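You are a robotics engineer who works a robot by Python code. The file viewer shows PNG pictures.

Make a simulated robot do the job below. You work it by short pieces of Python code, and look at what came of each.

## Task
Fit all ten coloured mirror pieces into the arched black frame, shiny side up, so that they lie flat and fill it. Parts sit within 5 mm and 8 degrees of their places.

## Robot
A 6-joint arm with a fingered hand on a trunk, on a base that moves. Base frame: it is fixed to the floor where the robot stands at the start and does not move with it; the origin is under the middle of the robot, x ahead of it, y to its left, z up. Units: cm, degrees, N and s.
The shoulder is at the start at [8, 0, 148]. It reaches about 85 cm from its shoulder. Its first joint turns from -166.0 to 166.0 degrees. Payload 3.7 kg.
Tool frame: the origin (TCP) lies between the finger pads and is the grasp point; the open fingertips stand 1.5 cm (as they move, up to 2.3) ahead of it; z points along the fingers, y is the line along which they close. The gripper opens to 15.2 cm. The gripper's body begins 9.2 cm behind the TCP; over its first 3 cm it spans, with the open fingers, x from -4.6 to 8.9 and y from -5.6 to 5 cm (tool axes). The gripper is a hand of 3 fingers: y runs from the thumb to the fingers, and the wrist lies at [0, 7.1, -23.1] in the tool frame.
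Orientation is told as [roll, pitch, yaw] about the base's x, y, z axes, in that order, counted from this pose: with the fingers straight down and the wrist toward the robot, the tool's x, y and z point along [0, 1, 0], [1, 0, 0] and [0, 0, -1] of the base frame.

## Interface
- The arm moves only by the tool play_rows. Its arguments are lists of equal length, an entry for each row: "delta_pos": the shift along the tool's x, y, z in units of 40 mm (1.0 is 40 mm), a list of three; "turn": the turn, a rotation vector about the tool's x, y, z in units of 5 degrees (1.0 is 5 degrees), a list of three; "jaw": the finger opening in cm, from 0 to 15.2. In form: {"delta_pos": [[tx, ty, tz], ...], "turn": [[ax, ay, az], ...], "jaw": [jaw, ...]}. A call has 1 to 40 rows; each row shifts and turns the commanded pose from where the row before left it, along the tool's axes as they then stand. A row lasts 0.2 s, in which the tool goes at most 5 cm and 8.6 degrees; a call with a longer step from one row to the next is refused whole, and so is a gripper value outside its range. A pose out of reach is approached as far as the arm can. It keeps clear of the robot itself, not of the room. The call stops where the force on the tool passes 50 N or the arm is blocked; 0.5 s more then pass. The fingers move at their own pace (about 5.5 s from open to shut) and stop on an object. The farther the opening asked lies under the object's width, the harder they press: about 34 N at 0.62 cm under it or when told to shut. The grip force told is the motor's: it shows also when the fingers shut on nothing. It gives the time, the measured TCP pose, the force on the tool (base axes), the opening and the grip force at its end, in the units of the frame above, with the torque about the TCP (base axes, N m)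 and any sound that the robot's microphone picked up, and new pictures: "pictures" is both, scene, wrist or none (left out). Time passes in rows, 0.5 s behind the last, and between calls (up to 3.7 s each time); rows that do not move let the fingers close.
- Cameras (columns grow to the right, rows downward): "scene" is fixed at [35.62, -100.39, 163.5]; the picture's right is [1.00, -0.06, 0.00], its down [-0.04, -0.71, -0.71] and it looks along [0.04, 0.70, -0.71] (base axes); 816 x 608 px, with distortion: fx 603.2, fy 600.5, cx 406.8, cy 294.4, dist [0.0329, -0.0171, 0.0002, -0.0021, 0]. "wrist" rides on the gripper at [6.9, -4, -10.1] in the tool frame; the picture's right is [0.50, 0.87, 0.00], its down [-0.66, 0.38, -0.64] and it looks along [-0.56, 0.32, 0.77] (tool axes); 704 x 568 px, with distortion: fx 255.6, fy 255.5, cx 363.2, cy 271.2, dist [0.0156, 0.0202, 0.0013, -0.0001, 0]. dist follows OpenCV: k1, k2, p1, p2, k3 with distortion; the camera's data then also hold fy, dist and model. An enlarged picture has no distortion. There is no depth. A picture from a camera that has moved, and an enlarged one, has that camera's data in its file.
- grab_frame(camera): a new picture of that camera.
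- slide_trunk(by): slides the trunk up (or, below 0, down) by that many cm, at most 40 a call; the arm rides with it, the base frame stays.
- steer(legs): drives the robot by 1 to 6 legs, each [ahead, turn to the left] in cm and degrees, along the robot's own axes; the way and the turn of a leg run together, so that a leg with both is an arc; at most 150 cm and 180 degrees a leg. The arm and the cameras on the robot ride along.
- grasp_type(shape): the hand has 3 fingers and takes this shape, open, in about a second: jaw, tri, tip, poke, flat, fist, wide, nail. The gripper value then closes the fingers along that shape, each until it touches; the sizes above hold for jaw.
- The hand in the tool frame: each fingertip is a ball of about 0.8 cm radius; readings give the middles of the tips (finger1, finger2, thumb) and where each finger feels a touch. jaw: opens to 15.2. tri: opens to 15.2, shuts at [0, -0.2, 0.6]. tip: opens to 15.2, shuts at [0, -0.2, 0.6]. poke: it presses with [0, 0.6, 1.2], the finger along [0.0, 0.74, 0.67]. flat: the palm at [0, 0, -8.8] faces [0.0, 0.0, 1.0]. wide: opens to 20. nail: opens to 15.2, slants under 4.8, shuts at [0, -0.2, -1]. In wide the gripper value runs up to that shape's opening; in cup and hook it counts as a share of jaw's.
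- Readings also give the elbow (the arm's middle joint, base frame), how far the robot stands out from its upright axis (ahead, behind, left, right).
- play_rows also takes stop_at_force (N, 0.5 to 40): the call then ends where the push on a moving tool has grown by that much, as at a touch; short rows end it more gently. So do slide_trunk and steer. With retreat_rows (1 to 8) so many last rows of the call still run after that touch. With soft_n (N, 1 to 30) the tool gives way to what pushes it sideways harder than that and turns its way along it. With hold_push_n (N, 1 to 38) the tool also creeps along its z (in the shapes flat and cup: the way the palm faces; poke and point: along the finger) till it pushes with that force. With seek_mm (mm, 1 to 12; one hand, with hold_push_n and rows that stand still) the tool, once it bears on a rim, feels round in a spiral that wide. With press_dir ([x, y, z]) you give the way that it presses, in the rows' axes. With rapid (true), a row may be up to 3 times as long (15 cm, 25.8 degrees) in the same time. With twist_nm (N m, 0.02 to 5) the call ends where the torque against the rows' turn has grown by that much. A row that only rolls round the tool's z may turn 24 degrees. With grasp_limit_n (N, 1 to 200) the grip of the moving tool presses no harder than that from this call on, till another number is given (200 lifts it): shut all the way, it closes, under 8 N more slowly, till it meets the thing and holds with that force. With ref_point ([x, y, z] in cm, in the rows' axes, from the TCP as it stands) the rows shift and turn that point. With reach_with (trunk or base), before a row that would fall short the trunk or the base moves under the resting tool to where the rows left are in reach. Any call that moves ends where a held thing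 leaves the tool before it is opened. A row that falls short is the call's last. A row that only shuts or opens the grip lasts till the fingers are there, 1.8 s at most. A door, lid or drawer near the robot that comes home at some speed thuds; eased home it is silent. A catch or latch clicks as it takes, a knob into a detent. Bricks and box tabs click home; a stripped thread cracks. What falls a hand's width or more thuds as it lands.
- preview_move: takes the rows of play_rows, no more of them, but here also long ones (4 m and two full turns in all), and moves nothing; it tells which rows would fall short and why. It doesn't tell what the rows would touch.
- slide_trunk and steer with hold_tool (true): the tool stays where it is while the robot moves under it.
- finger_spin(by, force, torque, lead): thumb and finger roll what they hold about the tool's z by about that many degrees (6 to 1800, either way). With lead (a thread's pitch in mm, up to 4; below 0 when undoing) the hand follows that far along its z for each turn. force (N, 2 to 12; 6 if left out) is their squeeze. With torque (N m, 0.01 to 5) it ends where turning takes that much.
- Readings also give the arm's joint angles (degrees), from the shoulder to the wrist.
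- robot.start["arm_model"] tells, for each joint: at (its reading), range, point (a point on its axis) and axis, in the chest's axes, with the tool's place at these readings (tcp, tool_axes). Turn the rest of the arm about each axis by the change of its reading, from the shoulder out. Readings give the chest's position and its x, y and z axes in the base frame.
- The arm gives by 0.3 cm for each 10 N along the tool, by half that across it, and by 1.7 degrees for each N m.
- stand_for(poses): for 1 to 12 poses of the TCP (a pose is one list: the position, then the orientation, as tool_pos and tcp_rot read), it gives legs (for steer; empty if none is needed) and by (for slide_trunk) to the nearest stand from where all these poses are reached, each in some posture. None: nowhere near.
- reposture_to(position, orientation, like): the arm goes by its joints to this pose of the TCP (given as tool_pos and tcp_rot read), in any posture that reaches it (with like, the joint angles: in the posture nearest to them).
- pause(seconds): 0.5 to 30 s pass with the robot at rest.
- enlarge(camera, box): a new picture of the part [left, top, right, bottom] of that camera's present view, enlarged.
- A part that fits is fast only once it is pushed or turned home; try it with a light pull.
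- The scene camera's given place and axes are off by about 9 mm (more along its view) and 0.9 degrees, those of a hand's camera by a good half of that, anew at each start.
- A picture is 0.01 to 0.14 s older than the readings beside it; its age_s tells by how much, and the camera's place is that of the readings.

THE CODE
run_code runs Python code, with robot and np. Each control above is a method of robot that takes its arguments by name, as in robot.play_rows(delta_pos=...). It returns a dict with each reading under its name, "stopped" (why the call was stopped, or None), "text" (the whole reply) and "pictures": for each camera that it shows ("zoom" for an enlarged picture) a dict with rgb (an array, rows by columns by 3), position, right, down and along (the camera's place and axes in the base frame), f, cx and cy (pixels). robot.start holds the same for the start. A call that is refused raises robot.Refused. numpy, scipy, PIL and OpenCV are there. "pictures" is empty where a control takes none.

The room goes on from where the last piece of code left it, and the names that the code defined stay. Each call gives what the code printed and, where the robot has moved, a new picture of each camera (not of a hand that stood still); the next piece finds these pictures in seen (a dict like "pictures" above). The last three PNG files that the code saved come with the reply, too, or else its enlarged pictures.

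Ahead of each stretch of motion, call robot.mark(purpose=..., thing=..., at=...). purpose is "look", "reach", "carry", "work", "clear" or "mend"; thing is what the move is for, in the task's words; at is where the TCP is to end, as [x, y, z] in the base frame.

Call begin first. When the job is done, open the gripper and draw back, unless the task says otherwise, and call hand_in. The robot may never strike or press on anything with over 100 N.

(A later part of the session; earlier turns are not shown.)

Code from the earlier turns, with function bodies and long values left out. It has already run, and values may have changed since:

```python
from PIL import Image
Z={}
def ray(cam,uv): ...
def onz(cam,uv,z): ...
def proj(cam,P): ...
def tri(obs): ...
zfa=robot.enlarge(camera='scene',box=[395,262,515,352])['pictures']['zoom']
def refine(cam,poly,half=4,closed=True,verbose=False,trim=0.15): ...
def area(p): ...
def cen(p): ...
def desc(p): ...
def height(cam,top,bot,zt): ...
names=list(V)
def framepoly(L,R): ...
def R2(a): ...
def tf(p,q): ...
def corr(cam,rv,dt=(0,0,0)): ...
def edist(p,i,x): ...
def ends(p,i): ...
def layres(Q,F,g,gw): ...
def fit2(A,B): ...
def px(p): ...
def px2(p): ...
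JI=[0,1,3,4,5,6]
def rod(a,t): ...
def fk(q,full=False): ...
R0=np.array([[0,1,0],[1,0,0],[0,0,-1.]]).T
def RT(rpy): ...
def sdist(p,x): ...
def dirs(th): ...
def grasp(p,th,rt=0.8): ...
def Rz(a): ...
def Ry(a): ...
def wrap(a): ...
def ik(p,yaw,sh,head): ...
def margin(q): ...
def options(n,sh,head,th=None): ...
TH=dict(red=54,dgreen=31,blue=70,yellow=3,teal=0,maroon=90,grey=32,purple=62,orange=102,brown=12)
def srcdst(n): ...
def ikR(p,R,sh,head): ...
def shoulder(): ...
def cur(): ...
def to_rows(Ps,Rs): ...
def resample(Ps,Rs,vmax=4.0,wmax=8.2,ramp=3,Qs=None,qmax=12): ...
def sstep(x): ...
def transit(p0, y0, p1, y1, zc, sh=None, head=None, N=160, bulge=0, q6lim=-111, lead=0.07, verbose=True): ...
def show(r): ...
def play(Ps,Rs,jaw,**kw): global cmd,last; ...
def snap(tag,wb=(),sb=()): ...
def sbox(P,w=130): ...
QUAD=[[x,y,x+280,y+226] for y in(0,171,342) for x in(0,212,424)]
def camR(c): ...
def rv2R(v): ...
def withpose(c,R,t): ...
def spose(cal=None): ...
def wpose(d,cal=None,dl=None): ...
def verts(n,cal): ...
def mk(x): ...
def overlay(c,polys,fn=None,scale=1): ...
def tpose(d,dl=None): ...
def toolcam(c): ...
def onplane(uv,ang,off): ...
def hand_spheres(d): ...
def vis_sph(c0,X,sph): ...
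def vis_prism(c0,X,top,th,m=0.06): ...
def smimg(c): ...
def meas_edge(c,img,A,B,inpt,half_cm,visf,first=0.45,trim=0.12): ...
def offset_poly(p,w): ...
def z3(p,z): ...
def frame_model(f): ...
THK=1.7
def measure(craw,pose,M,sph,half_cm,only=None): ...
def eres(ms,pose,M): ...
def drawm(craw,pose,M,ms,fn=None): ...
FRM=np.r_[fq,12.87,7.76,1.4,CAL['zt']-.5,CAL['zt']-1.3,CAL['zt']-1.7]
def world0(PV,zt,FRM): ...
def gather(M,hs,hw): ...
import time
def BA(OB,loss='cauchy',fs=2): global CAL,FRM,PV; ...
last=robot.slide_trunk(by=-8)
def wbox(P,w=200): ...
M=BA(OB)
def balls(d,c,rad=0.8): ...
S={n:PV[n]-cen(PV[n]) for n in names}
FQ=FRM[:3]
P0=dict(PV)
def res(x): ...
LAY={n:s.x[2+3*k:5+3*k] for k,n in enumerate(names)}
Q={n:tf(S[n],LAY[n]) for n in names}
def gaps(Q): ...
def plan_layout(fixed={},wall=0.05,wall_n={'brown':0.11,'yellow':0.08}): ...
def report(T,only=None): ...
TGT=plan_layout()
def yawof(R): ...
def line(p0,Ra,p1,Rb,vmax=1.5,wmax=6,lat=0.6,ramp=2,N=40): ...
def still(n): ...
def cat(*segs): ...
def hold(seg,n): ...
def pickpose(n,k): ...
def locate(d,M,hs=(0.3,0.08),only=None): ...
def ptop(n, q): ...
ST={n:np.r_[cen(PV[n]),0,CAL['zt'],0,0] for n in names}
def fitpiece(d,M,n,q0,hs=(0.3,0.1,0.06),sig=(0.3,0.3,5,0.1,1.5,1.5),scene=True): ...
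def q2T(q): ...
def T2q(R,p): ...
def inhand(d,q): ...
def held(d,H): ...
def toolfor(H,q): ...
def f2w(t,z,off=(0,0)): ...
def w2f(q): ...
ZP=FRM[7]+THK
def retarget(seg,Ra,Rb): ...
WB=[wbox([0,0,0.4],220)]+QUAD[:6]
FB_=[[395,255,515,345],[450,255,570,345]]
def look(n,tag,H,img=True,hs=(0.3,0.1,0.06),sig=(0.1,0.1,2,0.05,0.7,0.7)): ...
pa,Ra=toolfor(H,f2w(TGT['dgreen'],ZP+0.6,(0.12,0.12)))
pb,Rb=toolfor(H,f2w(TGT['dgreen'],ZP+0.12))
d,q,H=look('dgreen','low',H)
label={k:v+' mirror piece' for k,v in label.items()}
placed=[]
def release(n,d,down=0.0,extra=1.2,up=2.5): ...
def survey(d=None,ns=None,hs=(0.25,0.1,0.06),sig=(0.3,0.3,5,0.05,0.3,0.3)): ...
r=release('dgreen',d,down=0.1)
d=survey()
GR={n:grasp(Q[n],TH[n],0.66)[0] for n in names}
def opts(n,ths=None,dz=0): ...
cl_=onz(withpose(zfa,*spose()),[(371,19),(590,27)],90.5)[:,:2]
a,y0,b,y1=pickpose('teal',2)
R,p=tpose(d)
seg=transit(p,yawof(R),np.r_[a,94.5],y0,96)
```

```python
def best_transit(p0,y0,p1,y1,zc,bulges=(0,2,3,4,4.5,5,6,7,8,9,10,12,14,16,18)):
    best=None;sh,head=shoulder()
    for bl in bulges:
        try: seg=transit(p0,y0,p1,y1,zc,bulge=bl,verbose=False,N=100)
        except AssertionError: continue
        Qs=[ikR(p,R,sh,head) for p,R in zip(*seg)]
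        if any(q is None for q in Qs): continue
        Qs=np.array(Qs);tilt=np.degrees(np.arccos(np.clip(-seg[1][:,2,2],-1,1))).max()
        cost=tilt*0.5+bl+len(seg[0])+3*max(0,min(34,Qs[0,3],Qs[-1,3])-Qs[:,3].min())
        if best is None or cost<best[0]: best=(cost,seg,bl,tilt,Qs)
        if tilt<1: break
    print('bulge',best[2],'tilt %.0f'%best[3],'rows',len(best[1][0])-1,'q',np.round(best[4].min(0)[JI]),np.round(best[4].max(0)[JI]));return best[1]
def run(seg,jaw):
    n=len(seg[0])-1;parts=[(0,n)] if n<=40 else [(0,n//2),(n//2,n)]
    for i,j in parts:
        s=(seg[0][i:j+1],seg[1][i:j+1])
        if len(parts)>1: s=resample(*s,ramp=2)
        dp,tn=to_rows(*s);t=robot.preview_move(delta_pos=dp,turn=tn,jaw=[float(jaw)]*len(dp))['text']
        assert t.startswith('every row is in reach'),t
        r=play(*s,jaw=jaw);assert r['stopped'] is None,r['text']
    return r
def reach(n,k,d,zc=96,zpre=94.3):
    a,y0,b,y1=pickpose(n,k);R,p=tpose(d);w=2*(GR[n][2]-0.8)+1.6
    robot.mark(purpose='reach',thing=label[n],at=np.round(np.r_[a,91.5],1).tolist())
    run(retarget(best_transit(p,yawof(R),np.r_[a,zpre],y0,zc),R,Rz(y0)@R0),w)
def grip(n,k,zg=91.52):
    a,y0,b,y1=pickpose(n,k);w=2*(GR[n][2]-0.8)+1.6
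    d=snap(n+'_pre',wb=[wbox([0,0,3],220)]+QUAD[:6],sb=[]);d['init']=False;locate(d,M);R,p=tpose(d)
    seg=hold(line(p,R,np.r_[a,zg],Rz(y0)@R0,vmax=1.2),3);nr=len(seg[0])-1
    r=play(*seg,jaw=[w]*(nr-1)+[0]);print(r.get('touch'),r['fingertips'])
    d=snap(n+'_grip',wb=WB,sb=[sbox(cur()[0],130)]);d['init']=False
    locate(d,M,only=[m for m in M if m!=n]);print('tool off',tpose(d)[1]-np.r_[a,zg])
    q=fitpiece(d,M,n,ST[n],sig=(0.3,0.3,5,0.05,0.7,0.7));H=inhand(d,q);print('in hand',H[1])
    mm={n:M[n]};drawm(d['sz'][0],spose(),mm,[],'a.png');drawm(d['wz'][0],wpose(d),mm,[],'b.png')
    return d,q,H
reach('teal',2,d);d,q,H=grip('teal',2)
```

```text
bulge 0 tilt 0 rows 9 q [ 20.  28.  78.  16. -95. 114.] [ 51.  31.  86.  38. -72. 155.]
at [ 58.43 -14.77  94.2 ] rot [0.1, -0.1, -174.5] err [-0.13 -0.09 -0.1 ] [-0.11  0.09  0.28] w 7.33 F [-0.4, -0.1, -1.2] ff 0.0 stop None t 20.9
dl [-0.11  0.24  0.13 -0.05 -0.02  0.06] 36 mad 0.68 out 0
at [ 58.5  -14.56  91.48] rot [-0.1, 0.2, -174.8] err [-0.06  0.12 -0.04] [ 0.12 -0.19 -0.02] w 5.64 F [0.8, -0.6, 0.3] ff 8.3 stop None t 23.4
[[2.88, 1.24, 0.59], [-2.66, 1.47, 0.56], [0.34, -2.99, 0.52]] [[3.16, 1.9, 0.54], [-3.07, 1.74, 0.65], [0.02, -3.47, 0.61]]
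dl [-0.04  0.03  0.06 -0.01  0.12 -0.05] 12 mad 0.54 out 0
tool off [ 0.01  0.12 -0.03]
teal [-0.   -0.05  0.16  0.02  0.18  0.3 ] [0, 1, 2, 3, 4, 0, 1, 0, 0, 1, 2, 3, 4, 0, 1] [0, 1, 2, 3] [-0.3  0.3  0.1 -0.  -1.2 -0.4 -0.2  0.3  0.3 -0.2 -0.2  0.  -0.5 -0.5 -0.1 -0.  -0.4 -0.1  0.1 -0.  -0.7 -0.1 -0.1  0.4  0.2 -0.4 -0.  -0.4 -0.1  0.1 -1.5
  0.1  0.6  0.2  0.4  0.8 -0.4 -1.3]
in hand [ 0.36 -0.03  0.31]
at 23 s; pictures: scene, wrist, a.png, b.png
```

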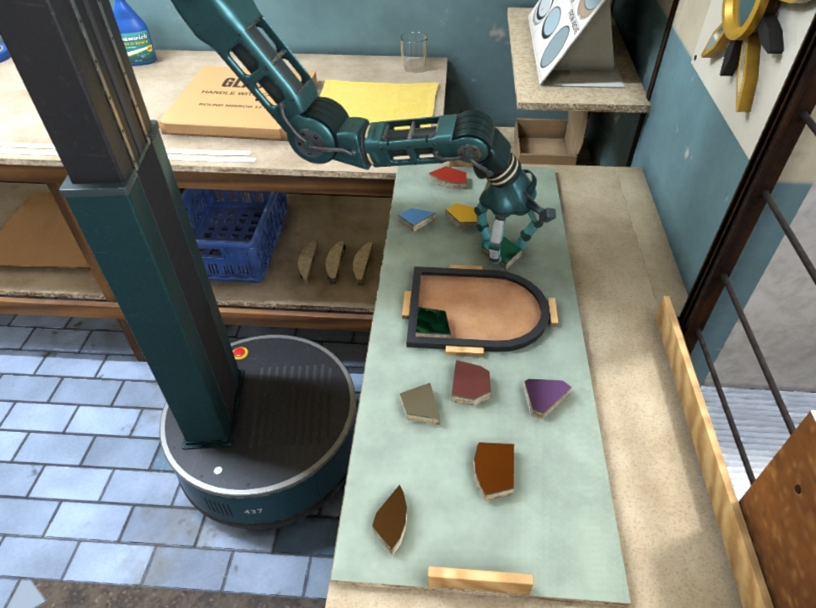

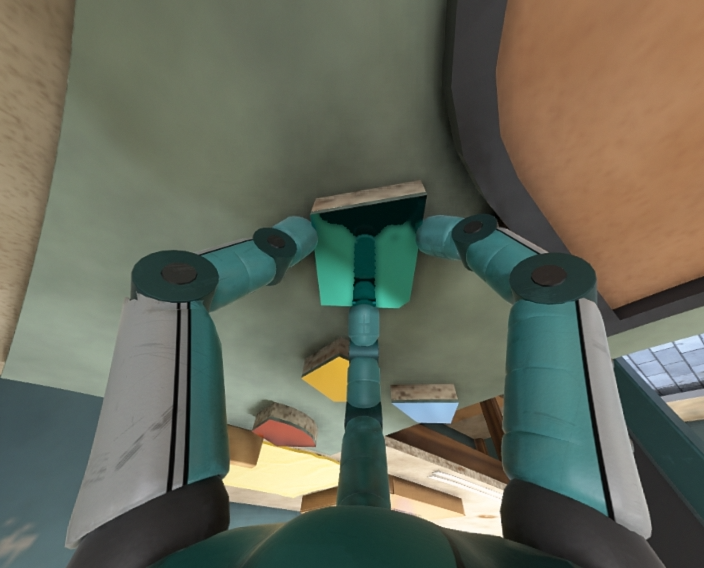

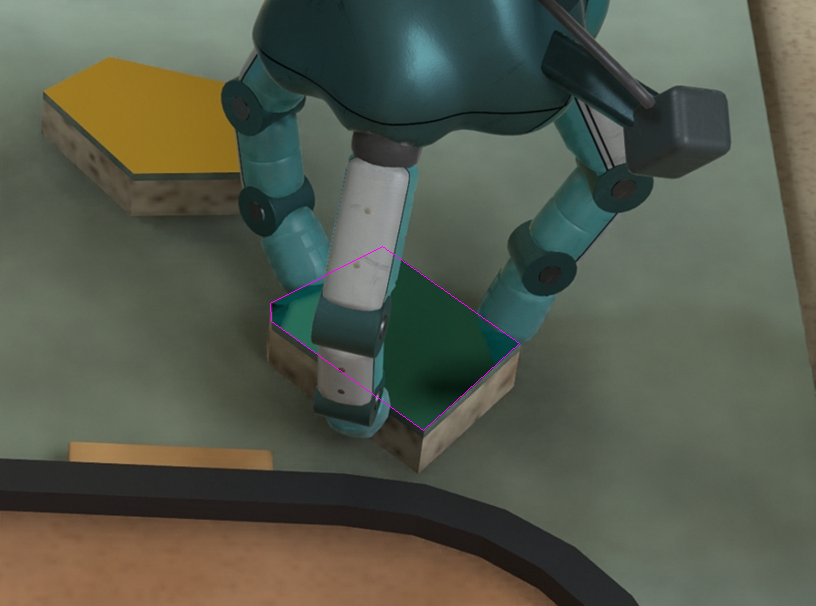

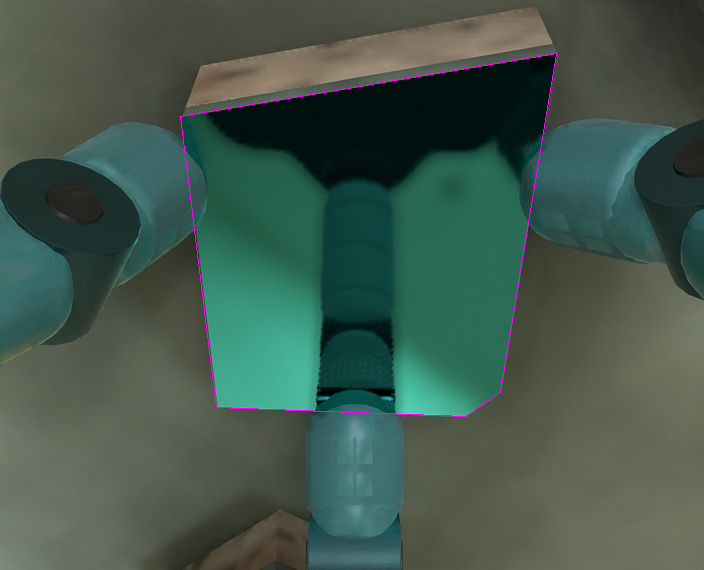

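```python
def replan():
    global TGT
    fx={}
    for n in placed: t=w2f(ST[n]);t[2]=LAY[n][2]+wrap(t[2]-LAY[n][2]);fx[n]=t
    TGT=plan_layout(fx)
def carry(n,d,H,off=(0,0),dz=2.4,zc=98):
    robot.mark(purpose='carry',thing=label[n],at=np.round(toolfor(H,f2w(TGT[n],ZP))[0],1).tolist())
    p1,R1=toolfor(H,f2w(TGT[n],ZP+dz,off));R,p=tpose(d)
    r=run(retarget(best_transit(p,yawof(R),p1,yawof(R1),zc),R,R1),0);print(r.get('touch'),r['fingertips'],r['joint angles'],r['chest position'])
replan();report(TGT,'teal')
carry('teal',d,H,(0.15,0.15));d,q,H=look('teal','hover',H)
```

```text
gaps mm: purple/teal 1.2 1.3, teal/red 1.3 1.0, teal/grey 1.3 1.1, dgreen/teal 0.8 1.2, teal/1 0.6 0.5
off nominal mm/deg: {'teal': [-0.3, -0.5, -0.0]}
bulge 2 tilt 45 rows 34 q [  19.   26.   40.  -40. -111.  -88.] [ 33.  50.  90.  42. -67. 155.]
at [ 50.22 -34.22  94.37] rot [0.0, 0.5, 52.8] err [-0.03 -0.01 -0.01] [-0.17 -0.06 -0.05] w 5.64 F [0.0, 0.0, 0.0] ff 8.2 stop None t 30.7
[[2.92, 1.32, 0.63], [-2.61, 1.45, 0.64], [0.36, -3.0, 0.72]] [[3.16, 1.9, 0.54], [-3.07, 1.74, 0.65], [0.02, -3.47, 0.61]] [31.4, 49.5, 0.0, 41.5, -40.4, -94.5, -86.1] [0.09, 0.02, 140.08]
dl [ 0.09  0.07  0.02  0.06  0.05 -0.01] 63 mad 0.48 out 3
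teal [ 0.03  0.   -0.14 -0.04 -0.25 -0.16] [0, 1, 2, 3, 4, 0, 1, 0, 0, 1, 2, 3, 4, 0, 1] [0, 2, 3, 4] [ 0.5  0.6  0.4  0.3  0.6 -0.1  0.4 -0.3  0.3  0.9  0.5 -0.1 -0.3 -0.4  0.2  0.1  0.2  0.1  0.3  0.2  0.9  0.3  0.5 -0.5  0.1  0.5  0.9 -0.2  0.3  0.2 -0.9
 -0.3  0.4  1.3  0.3  0.3 -0.5 -0.2]
tool [ 50.23 -34.23  94.42] piece-target [ 0.16  0.12 -0.2 ] above seat 2.40 tilt [-0.43 -0.33]
at 31 s; pictures: scene, wrist, a.png, b.png
```

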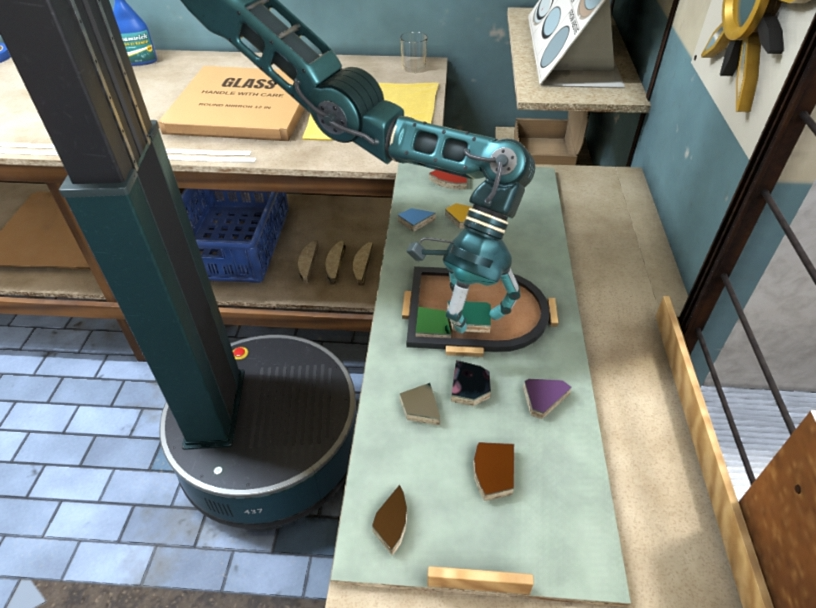

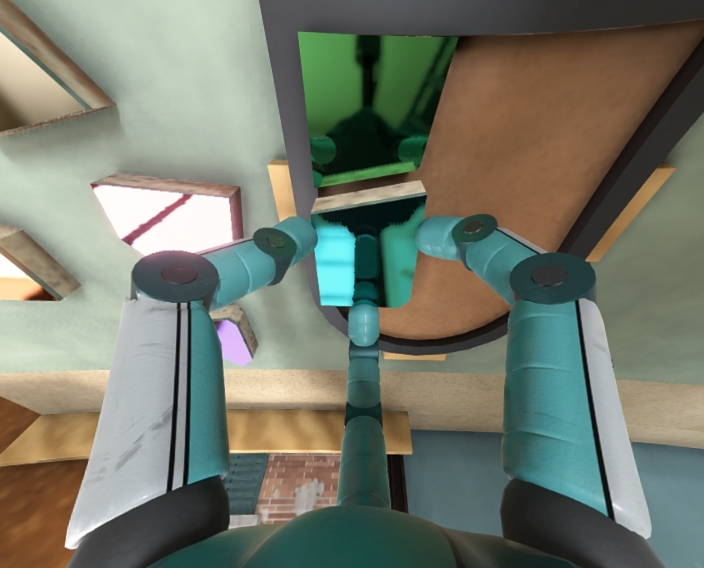

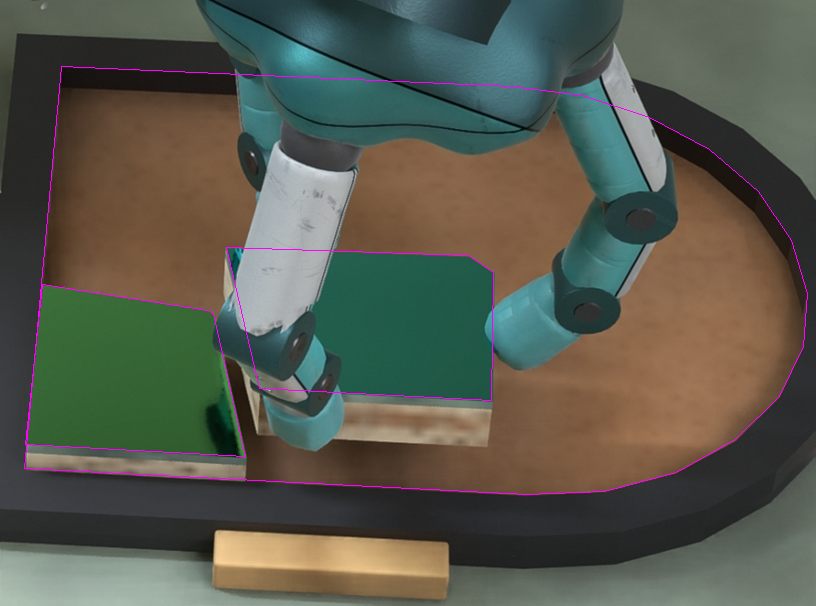

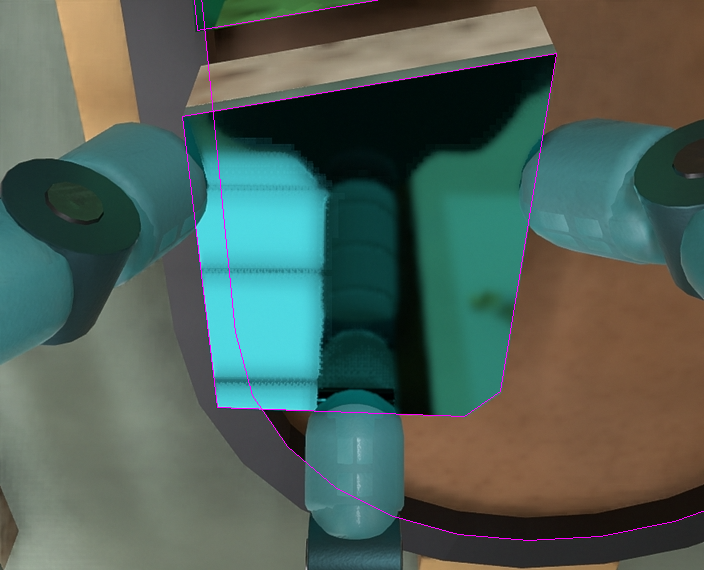

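```python
def lower(n,d,H,off,zend=0.05,zmid=0.55,force=4):
    R,p=tpose(d)
    pa,Ra=toolfor(H,f2w(TGT[n],ZP+zmid,off));pb,Rb=toolfor(H,f2w(TGT[n],ZP+zend))
    seg=cat(line(p,R,pa,Ra,vmax=0.5,ramp=1,lat=0.3),line(pa,Ra,pb,Rb,vmax=0.26,ramp=1,lat=0.8))
    r=play(*seg,jaw=0,stop_at_force=force);print(r.get('touch'),r['fingertips'],r['ft_torque'])
    d,q,H=look(n,'low',H);T={m:w2f(ST[m]) for m in placed};T[n]=w2f(q);report(T,n)
    return d,q,H
d,q,H=lower('teal',d,H,(0.12,0.14))
```

```text
at [ 50.03 -34.33  92.01] rot [0.6, 0.4, 52.6] err [-0.03  0.01 -0.06] [ 0.02  0.2  -0.4 ] w 5.64 F [0.0, 0.5, -0.4] ff 8.5 stop None t 32.6
[[2.9, 1.36, 0.54], [-2.6, 1.49, 0.58], [0.34, -3.01, 0.57]] [[3.16, 1.9, 0.54], [-3.07, 1.74, 0.65], [0.02, -3.47, 0.61]] [0.01, 0.0, 0.01]
dl [-0.03 -0.03 -0.06  0.07  0.01 -0.08] 48 mad 0.68 out 5
teal [-0.   -0.    0.05  0.01  0.04  0.04] [0, 1, 2, 3, 4, 0, 1, 0, 0, 1, 2, 3, 4, 0, 1] [0, 2, 3, 4] [ 0.8  0.7  0.4  0.4  0.7  0.2  0.6 -0.2  0.4  1.   0.9 -0.1 -0.2 -0.3  0.9 -0.2  0.6  0.4  0.4  0.3  0.9  0.6  0.7 -0.5  0.1  0.5  0.9 -0.   0.2  0.2 -1.2
 -0.6  1.   1.3  0.5  0.2 -0.8 -0.8]
tool [ 50.06 -34.37  92.05] piece-target [ 0.   -0.03 -0.23] above seat 0.03 tilt [0.1  0.11]
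gaps mm: dgreen/teal 0.8 1.1, teal/1 0.4 0.1
off nominal mm/deg: {'teal': [-0.3, -0.8, -0.2]}
at 33 s; pictures: scene, wrist, a.png, b.png
```

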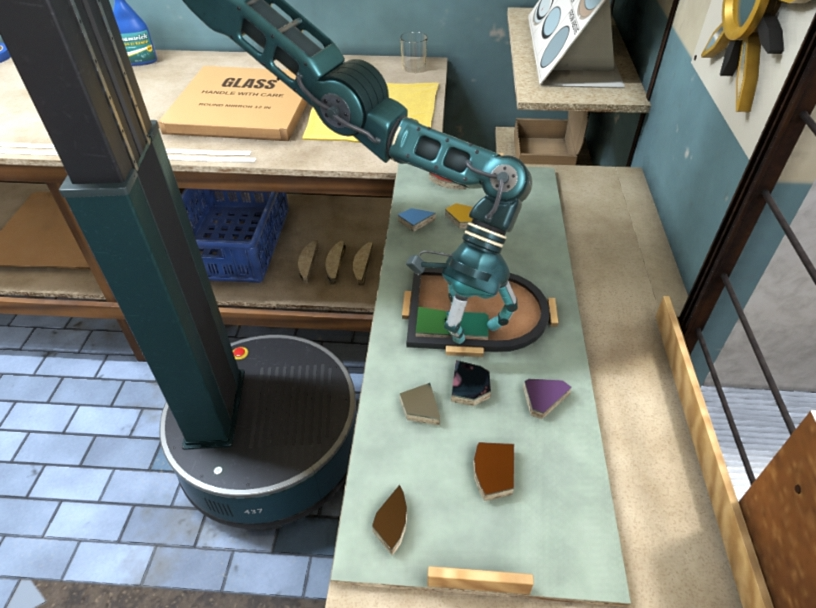

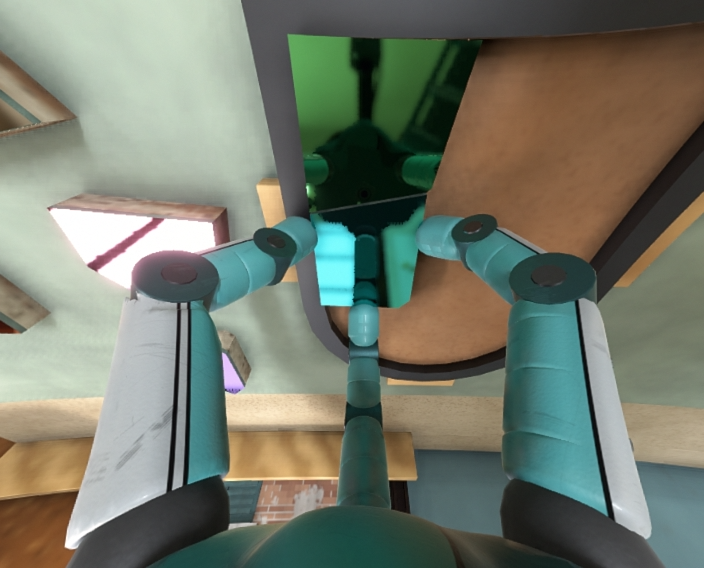

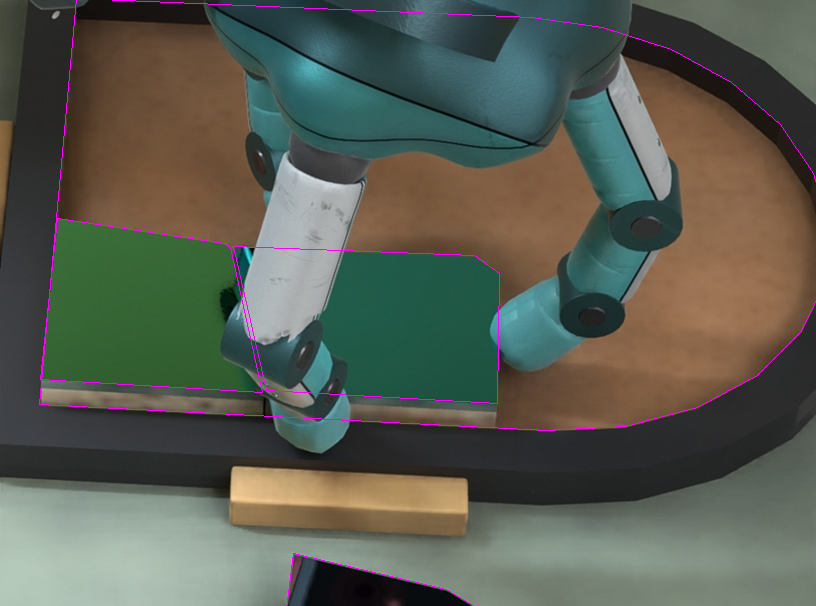

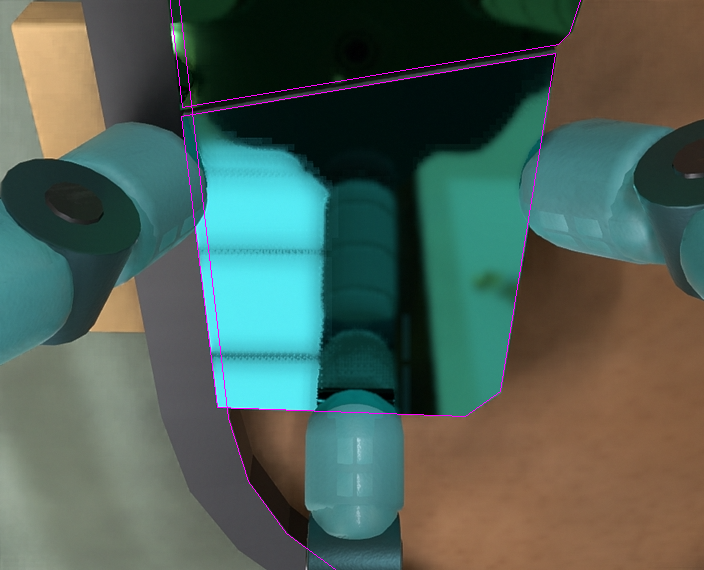

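```python
r=release('teal',d);ST['teal']=q;placed.append('teal');d=survey()
cz=withpose(Z['red'],*spose());bd=onz(cz,[(409,224),(770,236)],FRM[8]);print('board',bd,[(z,proj(cz,[*bd[0,:2],z])[0]) for z in(92.5,93,93.5)])
a,y0,b,y1=pickpose('red',0);print(a,y0)
for rr in (4.6,6.2,7): print(rr,edist(bd[:,:2],0,a+rr*dirs(y0+180)))
Image.fromarray(d['sz'][0]['rgb']).save('a.png')
```

```text
at [ 49.89 -34.22  94.43] rot [0.5, 0.4, 52.6] err [-0.17  0.15 -0.12] [-0.09  0.05 -0.11] w 6.83 F [0.0, -0.5, -0.1] ff 0.0 stop None t 34.8
dl [-0.14 -0.11 -0.06 -0.05 -0.03  0.02] 57 mad 0.41 out 0
dgreen [ 0.02 -0.02 -0.08  0.    0.01 -0.12] [0, 1, 0, 1, 3, 4, 3, 0, 1] [0, 3, 4] [ 0.4  0.5  2.  -0.3  1.4  0.6  1.6 -1.1  2.7  3.5 -0.6  0.3  2.7  3.7  0.7  0.7  0.9 -1.6  3.3  3.7 -1.6 -1.   2.4  1.5]
teal [-0.   -0.01  0.05 -0.03 -0.21 -0.13] [0, 1, 2, 3, 4, 0, 1, 2, 0, 1, 2, 3, 4] [0, 2, 3, 4, 0, 2, 3, 4] [ 1.4  0.8  0.4 -0.7 -0.2  0.5  1.6  0.3  1.   1.8  0.9 -0.  -0.4 -0.7  0.3 -0.1  1.2  0.1  0.5 -0.1  0.1  0.8  1.5 -0.   0.5  1.1 -0.9 -0.4  0.6  1.  -0.7
 -1.1 -0.7 -0.7 -0.8 -0.4  0.7  1.1 -1.1 -1.3 -0.7 -0.8]
gaps mm: dgreen/teal 0.6 0.9, dgreen/0 1.1 0.4, dgreen/1 0.8 0.2, teal/1 0.3 -0.0
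off nominal mm/deg: {'dgreen': [-0.4, -0.5, -0.7], 'teal': [-0.3, -0.9, -0.2]}
board [[52.28 15.96 89.47]
 [64.17 14.3  89.47]] [(92.5, array([412.56, 144.77])), (93, array([413.16, 131.45])), (93.5, array([413.76, 118.07]))]
[52.55  9.61] 147.3829234711227
4.6 [8.17 1.67 8.91]
6.2 [8.84 0.08 9.84]
7 [ 9.18 -0.72 10.3 ]
at 35 s; pictures: scene, wrist, a.png
```

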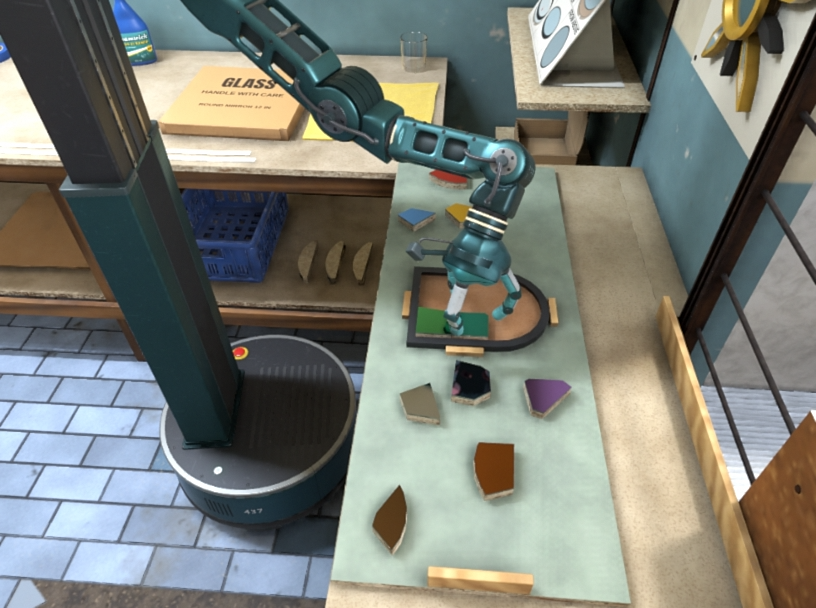

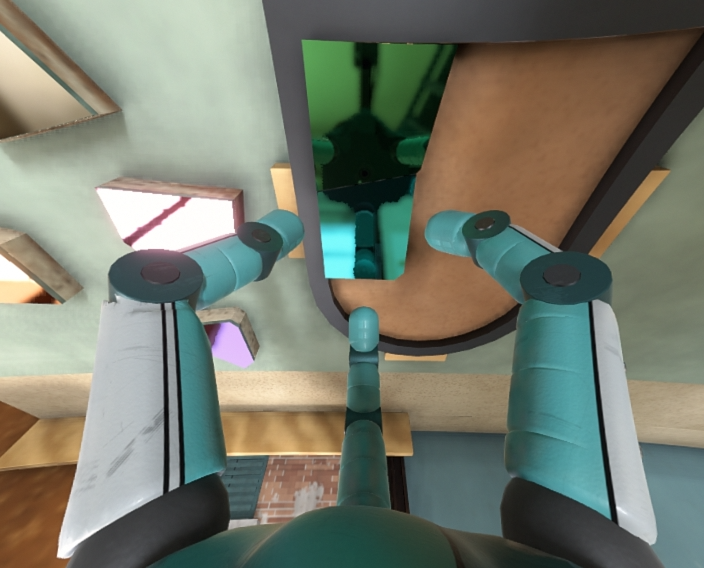

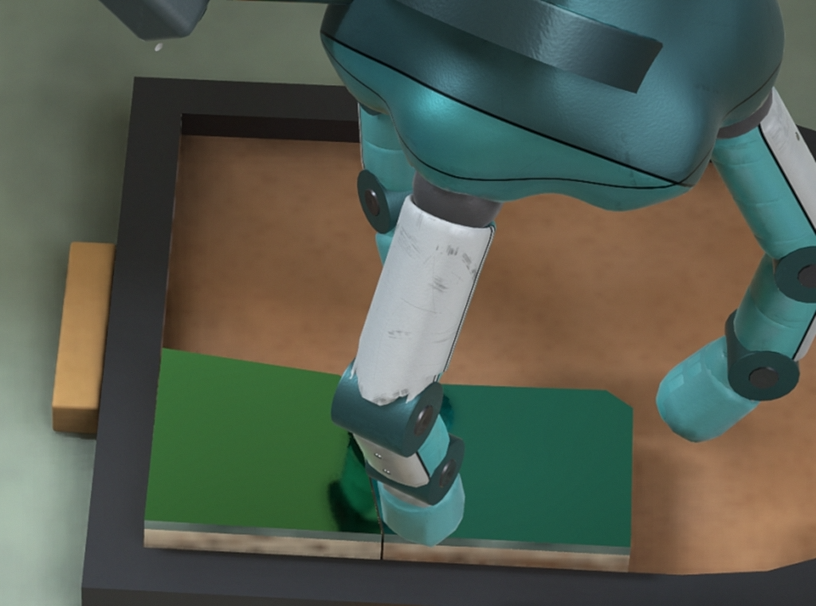

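```python
sh,head=shoulder();sh8=sh+[0,0,7.85]
for th in(66,72,76,80):
    TH['blue']=th;GR['blue'],info=grasp(Q['blue'],th,0.66);a,y0,b,y1=pickpose('blue',1)
    print(th,' '.join('e%d:%+.0f/%.1f'%i for i in info),ik(np.r_[a,91.5],y0,sh8,head)[JI],[np.round(ik(np.r_[b,z],y1,sh8,head)[[3,5]],1) for z in(92,92.6,93.4)])
opts('yellow',[-2,3],7.85);opts('red',[52,56,80,84,88],7.85)
THS=dict(red=[54,57,82,86],maroon=[58,62,86,90,94,112,116],grey=[22,26,30,34,38],purple=[48,54,60,66,72,78],orange=[28,92,96,100,104,108],brown=[6,10,14,18])
G2={(n,th):grasp(Q[n],th,0.66)[0] for n in THS for th in THS[n]}
def okq(q): return q is not None and q[3]>29 and q[5]>-113 and abs(q[6])<167
def feas(n,sh):
    o=[];turn=wrap(LAY[n][2]+FQ[2])
    for th in THS[n]:
        x=G2[n,th];tgt=tf(x[:2],FQ);src=cen(P0[n])+R2(-LAY[n][2])@(x[:2]-LAY[n][:2])
        for k in range(3):
            y1=th+FQ[2]+120*k+180;y0=y1-turn
            qa=ik(np.r_[src,91.5],y0,sh8 if n=='red' else sh,0)
            if not okq(qa): continue
            zs=(92,93.5) if n in('maroon','orange') else (92.8,94.2)
            qb=[ik(np.r_[tgt,z],y1,sh,0) for z in zs]
            if all(okq(q) for q in qb): o.append((int(abs(qa[6]-qb[0][6])),th,k,int(qa[6]),int(qb[0][6])))
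    return sorted(o)
out=[];t0=time.time()
for sx in np.arange(0,12.1,2):
  for sy in np.arange(-50,-15,3):
    if (27.17+0.138*(sy+75)+0.8-sx)<23: continue
    for sz in (147.9,144,140,136):
        fs={n:feas(n,np.array([sx,sy,sz])) for n in THS}
        out.append((sum(f[0][0] if f else 600 for f in fs.values()),float(sx),int(sy),sz,{n:f[0][1:] if f else None for n,f in fs.items()}))
out.sort(key=lambda o:o[0])
for o in out[:16]: print(o)
print(time.time()-t0)
```

```text
66 e3:+24/1.2 e0:-6/2.3 e1:-5/0.8 [  -2.08   -0.09   99.39  -29.96  -72.4  -129.95] [array([  35.4, -112.8]), array([  38.5, -114.9]), array([  42.1, -117.5])]
72 e3:+18/1.6 e0:-12/2.7 e1:-11/0.6 [  -1.08   -0.76  100.15  -26.68  -69.19 -136.43] [array([  38.3, -112.5]), array([  41.1, -114.4]), array([  44.4, -116.7])]
76 e3:+14/1.8 e0:-16/3.0 e1:-15/0.5 [  -0.34   -1.15  100.58  -24.21  -67.22 -141.  ] [array([  40.4, -112.1]), array([  43. , -113.9]), array([  46.1, -116.1])]
80 e3:+10/2.0 e0:-20/2.7 e1:-19/0.4 [   0.45   -1.48  100.94  -21.51  -65.42 -145.77] [array([  42.4, -111.5]), array([  44.9, -113.2]), array([  47.8, -115.3])]
yellow th -2 r 3.35 e2:-20/1.8 e4:+3/1.8 e1:+25/1.1
   k 0 [ 14.  30.  55.  39. -92.  80.] [ 42.  18.  76.  23. -61. 143.]
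   k 2 [  -0.   17.   77.  -25.  -62. -139.] [ 29.  33.  51. -39. -93. -78.]
   clear at pick [ 6.4  3.3 10. ] at place [(2.7, 'teal'), (5.2, 'dgreen'), (-0.7, 'dgreen')]
yellow th 3 r 3.35 e2:-25/1.4 e4:-2/1.7 e1:+20/1.5
   k 0 [ 14.  31.  53.  39. -94.  76.] [ 43.  19.  75.  26. -63. 137.]
   k 2 [   0.   16.   78.  -22.  -60. -145.] [ 29.  32.  53. -40. -90. -82.]
   clear at pick [ 6.3  3.5 10. ] at place [(3.2, 'teal'), (5.1, 'dgreen'), (-1.1, 'dgreen')]
red th 52 r 3.81 e4:-1/0.4 e6:+6/0.4 e1:+1/0.7
   k 0 [ -17.   15.   80.  -16.  -58. -155.] None
   k 1 [ -5.  34.  49.  37. -97.  69.] None
   clear at pick [11.7 15.2  7.4] at place [(6.0, 'teal'), (-0.7, 'teal'), (4.8, 'teal')]
red th 56 r 3.81 e4:-5/0.2 e6:+2/0.6 e1:-3/0.4
   k 0 [ -16.   15.   80.  -13.  -57. -160.] None
   k 1 [ -5.  35.  46.  36. -98.  66.] None
   k 2 [ -19.   47.   23.  -25. -101.  -38.] None
   clear at pick [12.  15.1  7.1] at place [(5.9, 'teal'), (-1.0, 'teal'), (5.0, 'teal')]
red th 80 r 3.65 e5:+32/1.2 e6:-22/1.7 e2:-13/0.3
   k 0 [-12.  13.  82.   9. -57. 166.] None
   k 1 [  -7.   40.   36.   28. -106.   44.] None
   k 2 [ -22.   34.   48.  -35. -101.  -63.] None
   clear at pick [13.2 14.2  6.4] at place [(4.0, 'teal'), (-1.1, 'teal'), (5.7, 'teal')]
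red th 84 r 3.65 e5:+28/1.6 e6:-26/1.3 e2:-17/0.3
   k 0 [-11.  13.  83.  12. -57. 161.] None
   k 1 [  -8.   41.   35.   26. -107.   41.] None
   k 2 [ -22.   32.   51.  -36. -100.  -67.] None
   clear at pick [13.4 14.   6.4] at place [(3.6, 'teal'), (-1.1, 'teal'), (5.7, 'teal')]
red th 88 r 3.66 e5:+24/2.0 e6:-30/0.9 e2:-21/0.4
   k 0 [-10.  13.  83.  16. -59. 155.] None
   k 1 [  -8.   41.   34.   24. -108.   37.] None
   k 2 [-22.  31.  54. -37. -99. -71.] None
   clear at pick [13.6 13.9  6.3] at place [(3.3, 'teal'), (-0.8, 'teal'), (5.8, 'teal')]
(850, 10.0, -26, 147.9, {'red': (82, 2, -64, -134), 'maroon': (58, 0, 15, 122), 'grey': (34, 2, 121, -86), 'purple': (48, 0, -122, 124), 'orange': (28, 2, 101, -68), 'brown': (18, 0, 104, 157)})
(967, 10.0, -29, 144, {'red': (86, 0, 158, 91), 'maroon': (62, 2, 130, -104), 'grey': (38, 2, 126, -91), 'purple': (48, 0, -126, 132), 'orange': (108, 0, -64, 78), 'brown': (18, 2, -112, -63)})
(971, 10.0, -29, 147.9, {'red': (82, 2, -64, -130), 'maroon': (62, 2, 125, -98), 'grey': (38, 2, 121, -86), 'purple': (48, 0, -120, 128), 'orange': (28, 2, 107, -64), 'brown': (18, 0, 108, 162)})
(973, 6.0, -44, 147.9, {'red': (82, 2, -64, -108), 'maroon': (94, 0, 5, 103), 'grey': (30, 1, -73, 48), 'purple': (48, 0, -98, 146), 'orange': (104, 2, 58, -112), 'brown': (6, 0, 142, -153)})
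(978, 6.0, -41, 147.9, {'red': (82, 2, -64, -112), 'maroon': (112, 0, -13, 84), 'grey': (34, 1, -80, 43), 'purple': (48, 0, -101, 142), 'orange': (92, 2, 64, -104), 'brown': (6, 0, 138, -158)})
(987, 6.0, -26, 144, {'red': (82, 2, -64, -135), 'maroon': (62, 2, 127, -106), 'grey': (38, 2, 125, -92), 'purple': (48, 0, -120, 127), 'orange': (28, 2, 106, -67), 'brown': (18, 0, 112, 159)})
(996, 12.0, -23, 140, {'red': (86, 0, 158, 91), 'maroon': (62, 2, 126, -117), 'grey': (38, 2, 122, -105), 'purple': (48, 0, -138, 130), 'orange': (104, 0, -69, 84), 'brown': (14, 2, -116, -76)})
(997, 10.0, -26, 140, {'red': (86, 0, 158, 93), 'maroon': (62, 2, 130, -113), 'grey': (38, 2, 127, -100), 'purple': (48, 0, -133, 133), 'orange': (104, 0, -66, 85), 'brown': (14, 2, -113, -70)})
(1003, 10.0, -23, 144, {'red': (86, 0, 158, 84), 'maroon': (58, 2, 126, -107), 'grey': (34, 2, 122, -95), 'purple': (48, 0, -131, 125), 'orange': (28, 2, 102, -78), 'brown': (18, 2, -112, -69)})
(1004, 8.0, -26, 144, {'red': (86, 0, 158, 86), 'maroon': (58, 2, 131, -103), 'grey': (38, 2, 124, -93), 'purple': (48, 0, -125, 128), 'orange': (28, 2, 108, -72), 'brown': (18, 0, 111, 159)})
(1005, 12.0, -23, 144, {'red': (86, 0, 158, 85), 'maroon': (62, 2, 121, -111), 'grey': (34, 2, 121, -96), 'purple': (48, 0, -134, 125), 'orange': (28, 2, 104, -80), 'brown': (18, 2, -115, -74)})
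(1006, 8.0, -29, 144, {'red': (86, 0, 158, 90), 'maroon': (62, 2, 130, -103), 'grey': (34, 2, 131, -87), 'purple': (48, 0, -123, 132), 'orange': (28, 2, 113, -68), 'brown': (18, 0, 114, 164)})
(1007, 10.0, -26, 144, {'red': (86, 0, 158, 88), 'maroon': (58, 2, 130, -104), 'grey': (38, 2, 122, -95), 'purple': (48, 0, -129, 129), 'orange': (28, 2, 109, -75), 'brown': (18, 2, -112, -66)})
(1016, 4.0, -26, 140, {'red': (86, 0, 158, 87), 'maroon': (86, 2, 109, -132), 'grey': (30, 2, 138, -89), 'purple': (48, 0, -122, 131), 'orange': (28, 2, 112, -70), 'brown': (18, 0, 118, 160)})
(1027, 6.0, -23, 140, {'red': (86, 0, 158, 86), 'maroon': (62, 2, 127, -114), 'grey': (30, 2, 133, -94), 'purple': (48, 0, -129, 128), 'orange': (28, 2, 106, -79), 'brown': (14, 0, 117, 162)})
(1028, 6.0, -26, 140, {'red': (86, 0, 158, 90), 'maroon': (86, 2, 109, -133), 'grey': (38, 2, 129, -97), 'purple': (48, 0, -128, 132), 'orange': (28, 2, 113, -75), 'brown': (18, 0, 117, 161)})
1.443070411682129
at 35 s; pictures: none, as the robot has not moved
```

```python
TH['blue']=76;GR['blue']=grasp(Q['blue'],76,0.66)[0]
a,y0,b,y1=pickpose('blue',1)
robot.mark(purpose='reach',thing=label['blue'],at=np.round(np.r_[a,91.5],1).tolist())
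last=robot.slide_trunk(by=8);show(last)
d=snap('up',wb=QUAD[:6]);d['init']=False;locate(d,M)
reach('blue',1,d,zc=97);d,q,H=grip('blue',1)
```

```text
{'stopped': None, 'time_s': 36.4, 'tool_pos': [49.97, -34.46, 102.55], 'tcp_rot': [0.5, 0.2, 52.8], 'ft_force': [1.2, 0.8, 0.3], 'ft_torque': [0.02, -0.01, 0.06], 'gripper_width': 6.83, 'finger_force': 0.0, 'fingertips': [[3.65, 2.09, 0.59], [-3.6, 2.14, 0.64], [0.04, -4.14, 0.5]], 'joint angles': [31.7, 50.2, 0.0, 40.5, -40.2, -94.5, -86.5], 'trunk travel left (down, up)': [-84.0, 0.0], 'robot x, y, heading': [-0.18, 0.0, 0.1], 'chest position': [-0.01, -0.03, 147.89]}
dl [ 0.04 -0.04 -0.02 -0.01  0.14 -0.02] 82 mad 0.85 out 3
bulge 0 tilt 0 rows 14 q [  -0.   -1.   42.  -40.  -95. -144.] [ 32.  50. 109. -23. -73. -87.]
at [42.89 -3.78 94.26] rot [-0.2, -0.1, 144.5] err [-0.12  0.08 -0.04] [ 0.22 -0.03  0.08] w 5.8 F [-0.2, 0.0, -0.5] ff 0.1 stop None t 39.7
dl [-0.08 -0.01 -0.04  0.11 -0.06  0.05] 26 mad 0.58 out 0
at [42.88 -3.84 91.48] rot [0.3, 0.1, 144.6] err [-0.13  0.02 -0.04] [-0.3   0.09  0.18] w 4.17 F [-0.2, 0.0, 0.0] ff 7.9 stop None t 42.2
[[2.03, 1.33, 0.58], [-1.83, 1.24, 0.61], [-0.12, -2.16, 0.53]] [[2.56, 1.48, 0.56], [-2.42, 1.39, 0.56], [-0.05, -2.78, 0.49]]
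dl [-0.14  0.   -0.02  0.12 -0.07 -0.04] 8 mad 0.24 out 0
tool off [-0.03 -0.03  0.05]
blue [-0.12 -0.09  2.13  0.07 -0.55 -0.23] [0, 1, 2, 3, 0, 3, 0, 1, 2, 3, 2] [0, 1, 2, 3] [-0.3  0.4 -0.7  0.4  0.5 -0.3  0.6  0.1 -0.5 -0.3 -0.5 -0.3 -0.1  0.6 -0.6  0.5  0.3 -0.3  0.8 -0.3 -0.1 -0.3 -0.7  0.5  1.   0.1 -0.2 -0.2 -0.  -0.7]
in hand [-0.06 -0.13  0.34]
at 42 s; pictures: scene, wrist, a.png, b.png
```

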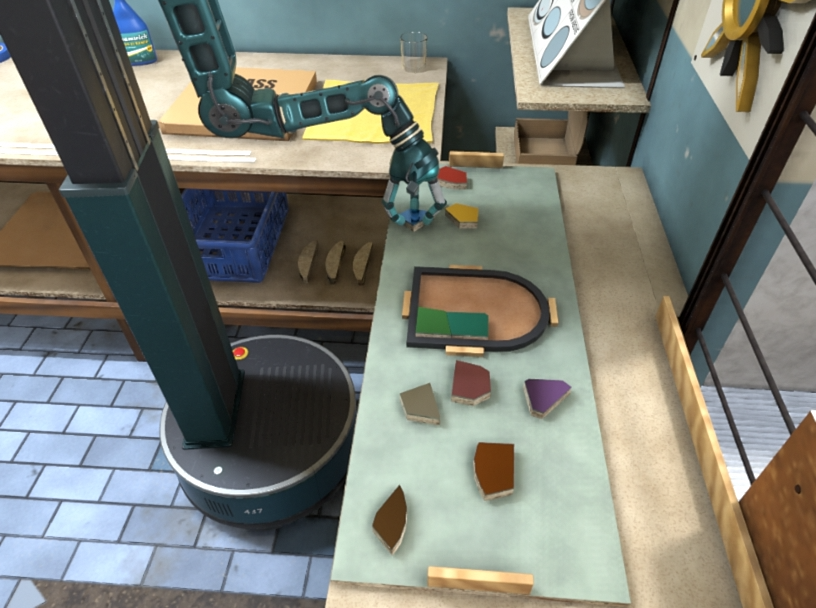

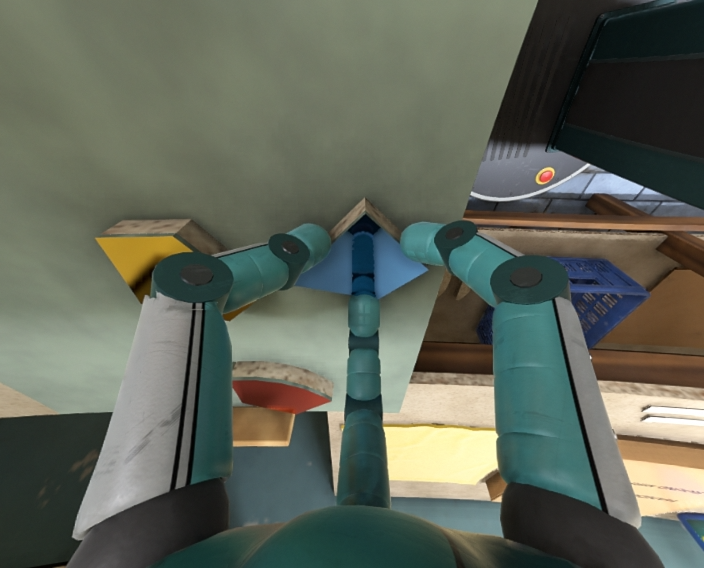

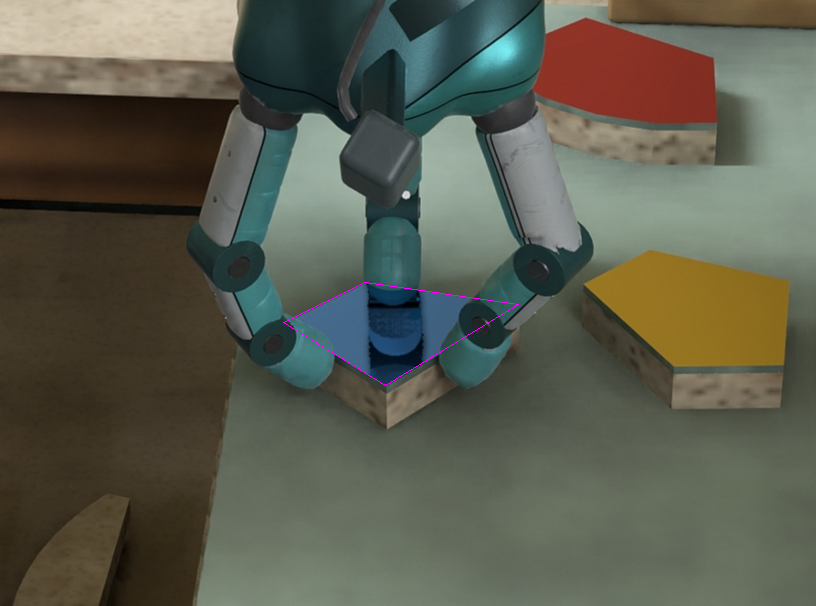

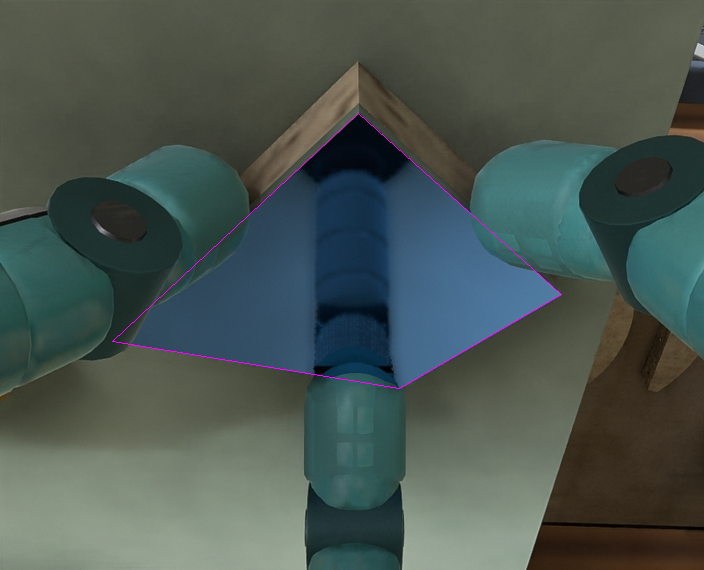

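```python
def lean(p,R,lim=-112.5):
    sh,head=shoulder();a=np.arctan2(p[1]-sh[1],p[0]-sh[0])
    for t in np.arange(0,30,0.25):
        R_=rod(np.array([np.sin(a),-np.cos(a),0]),np.radians(t))@R;q=ikR(p,R_,sh,head)
        if q is not None and q[5]>=lim: return R_
def carry(n,d,H,off=(0,0),dz=2.4,zc=98,go=True):
    p1,R1=toolfor(H,f2w(TGT[n],ZP+dz,off));R,p=tpose(d)
    seg=retarget(best_transit(p,yawof(R),p1,yawof(R1),zc),R,R1)
    seg=(seg[0],np.array([seg[1][0]]+[lean(p_,R_) for p_,R_ in zip(seg[0][1:],seg[1][1:])]))
    low=[(z3(S[n],-THK)@(R_@H[0]).T+p_+R_@H[1])[:,2].min() for p_,R_ in zip(*seg)];print('lowest corner',np.round(low,1))
    if not go: return seg
    robot.mark(purpose='carry',thing=label[n],at=np.round(toolfor(H,f2w(TGT[n],ZP))[0],1).tolist())
    r=run(seg,0);print(r.get('touch'),r['fingertips'],r['joint angles'],r['chest position'])
replan();report(TGT,'blue')
carry('blue',d,H,(0.2,-0.2),dz=1.6,zc=96);d,q,H=look('blue','hover',H)
sh,head=shoulder()
for z in(1.2,0.9,0.55,0.05): print(z,ikR(*toolfor(H,f2w(TGT['blue'],ZP+z)),sh,head))
print(ikR(*tpose(d)[::-1],sh,head))
```

```text
gaps mm: maroon/blue 1.0 1.0, blue/yellow 1.3 1.1, blue/0 0.5 0.5, blue/14 0.5 0.5
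off nominal mm/deg: {'blue': [-0.6, 0.6, 0.1]}
bulge 0 tilt 24 rows 23 q [  -0.   -1.   45.  -42. -117. -143.] [ 27.  38. 107. -23. -67. -36.]
lowest corner [89.5 90.8 92.9 93.7 93.9 93.9 93.9 93.9 93.8 93.8 93.8 93.7 93.6 93.4 93.3 93.1 93.  92.7 92.4 91.7 90.9 90.8 90.8 90.7]
at [ 44.97 -22.96  93.47] rot [-11.9, -15.5, 7.6] err [-0.18  0.03 -0.14] [ 0.23 -0.03 -0.18] w 4.1 F [-0.2, 0.5, -0.1] ff 8.0 stop None t 47.1
[[1.99, 1.28, 0.58], [-1.9, 1.25, 0.6], [-0.12, -2.23, 0.73]] [[2.56, 1.48, 0.56], [-2.42, 1.39, 0.56], [0.02, -2.75, 0.57]] [26.0, 19.9, 0.0, 78.1, -23.3, -112.5, -34.2] [0.03, -0.03, 147.88]
dl [ 0.   -0.06 -0.03  0.15 -0.06  0.04] 69 mad 0.52 out 1
blue [-0.03  0.02 -0.15  0.01  0.07  0.06] [0, 1, 2, 3, 0, 3, 0, 1, 2, 3, 2] [0, 1, 3] [-0.7  0.6 -0.3 -0.3  1.3 -0.1  0.6 -0.1 -0.5 -0.6 -0.6 -0.4 -0.5  0.8 -0.1 -0.4  0.8 -0.4  0.7 -0.4 -0.  -0.3  1.1  1.   0.3 -0.2 -0.1 -1. ]
tool [ 45.15 -23.1   93.56] piece-target [ 0.29 -0.33 -0.34] above seat 1.57 tilt [-10.02 -16.36]
1.2 [  26.74   37.26    0.     46.04  -22.74 -116.15  -36.96]
0.9 [  26.74   37.5     0.     44.9   -22.57 -115.32  -36.58]
0.55 [  26.74   37.82    0.     43.51  -22.38 -114.32  -36.13]
0.05 [  26.74   38.32    0.     41.39  -22.11 -112.83  -35.46]
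[  26.16   20.18    0.     77.75  -23.24 -112.36  -34.14]
at 47 s; pictures: scene, wrist, a.png, b.png
```

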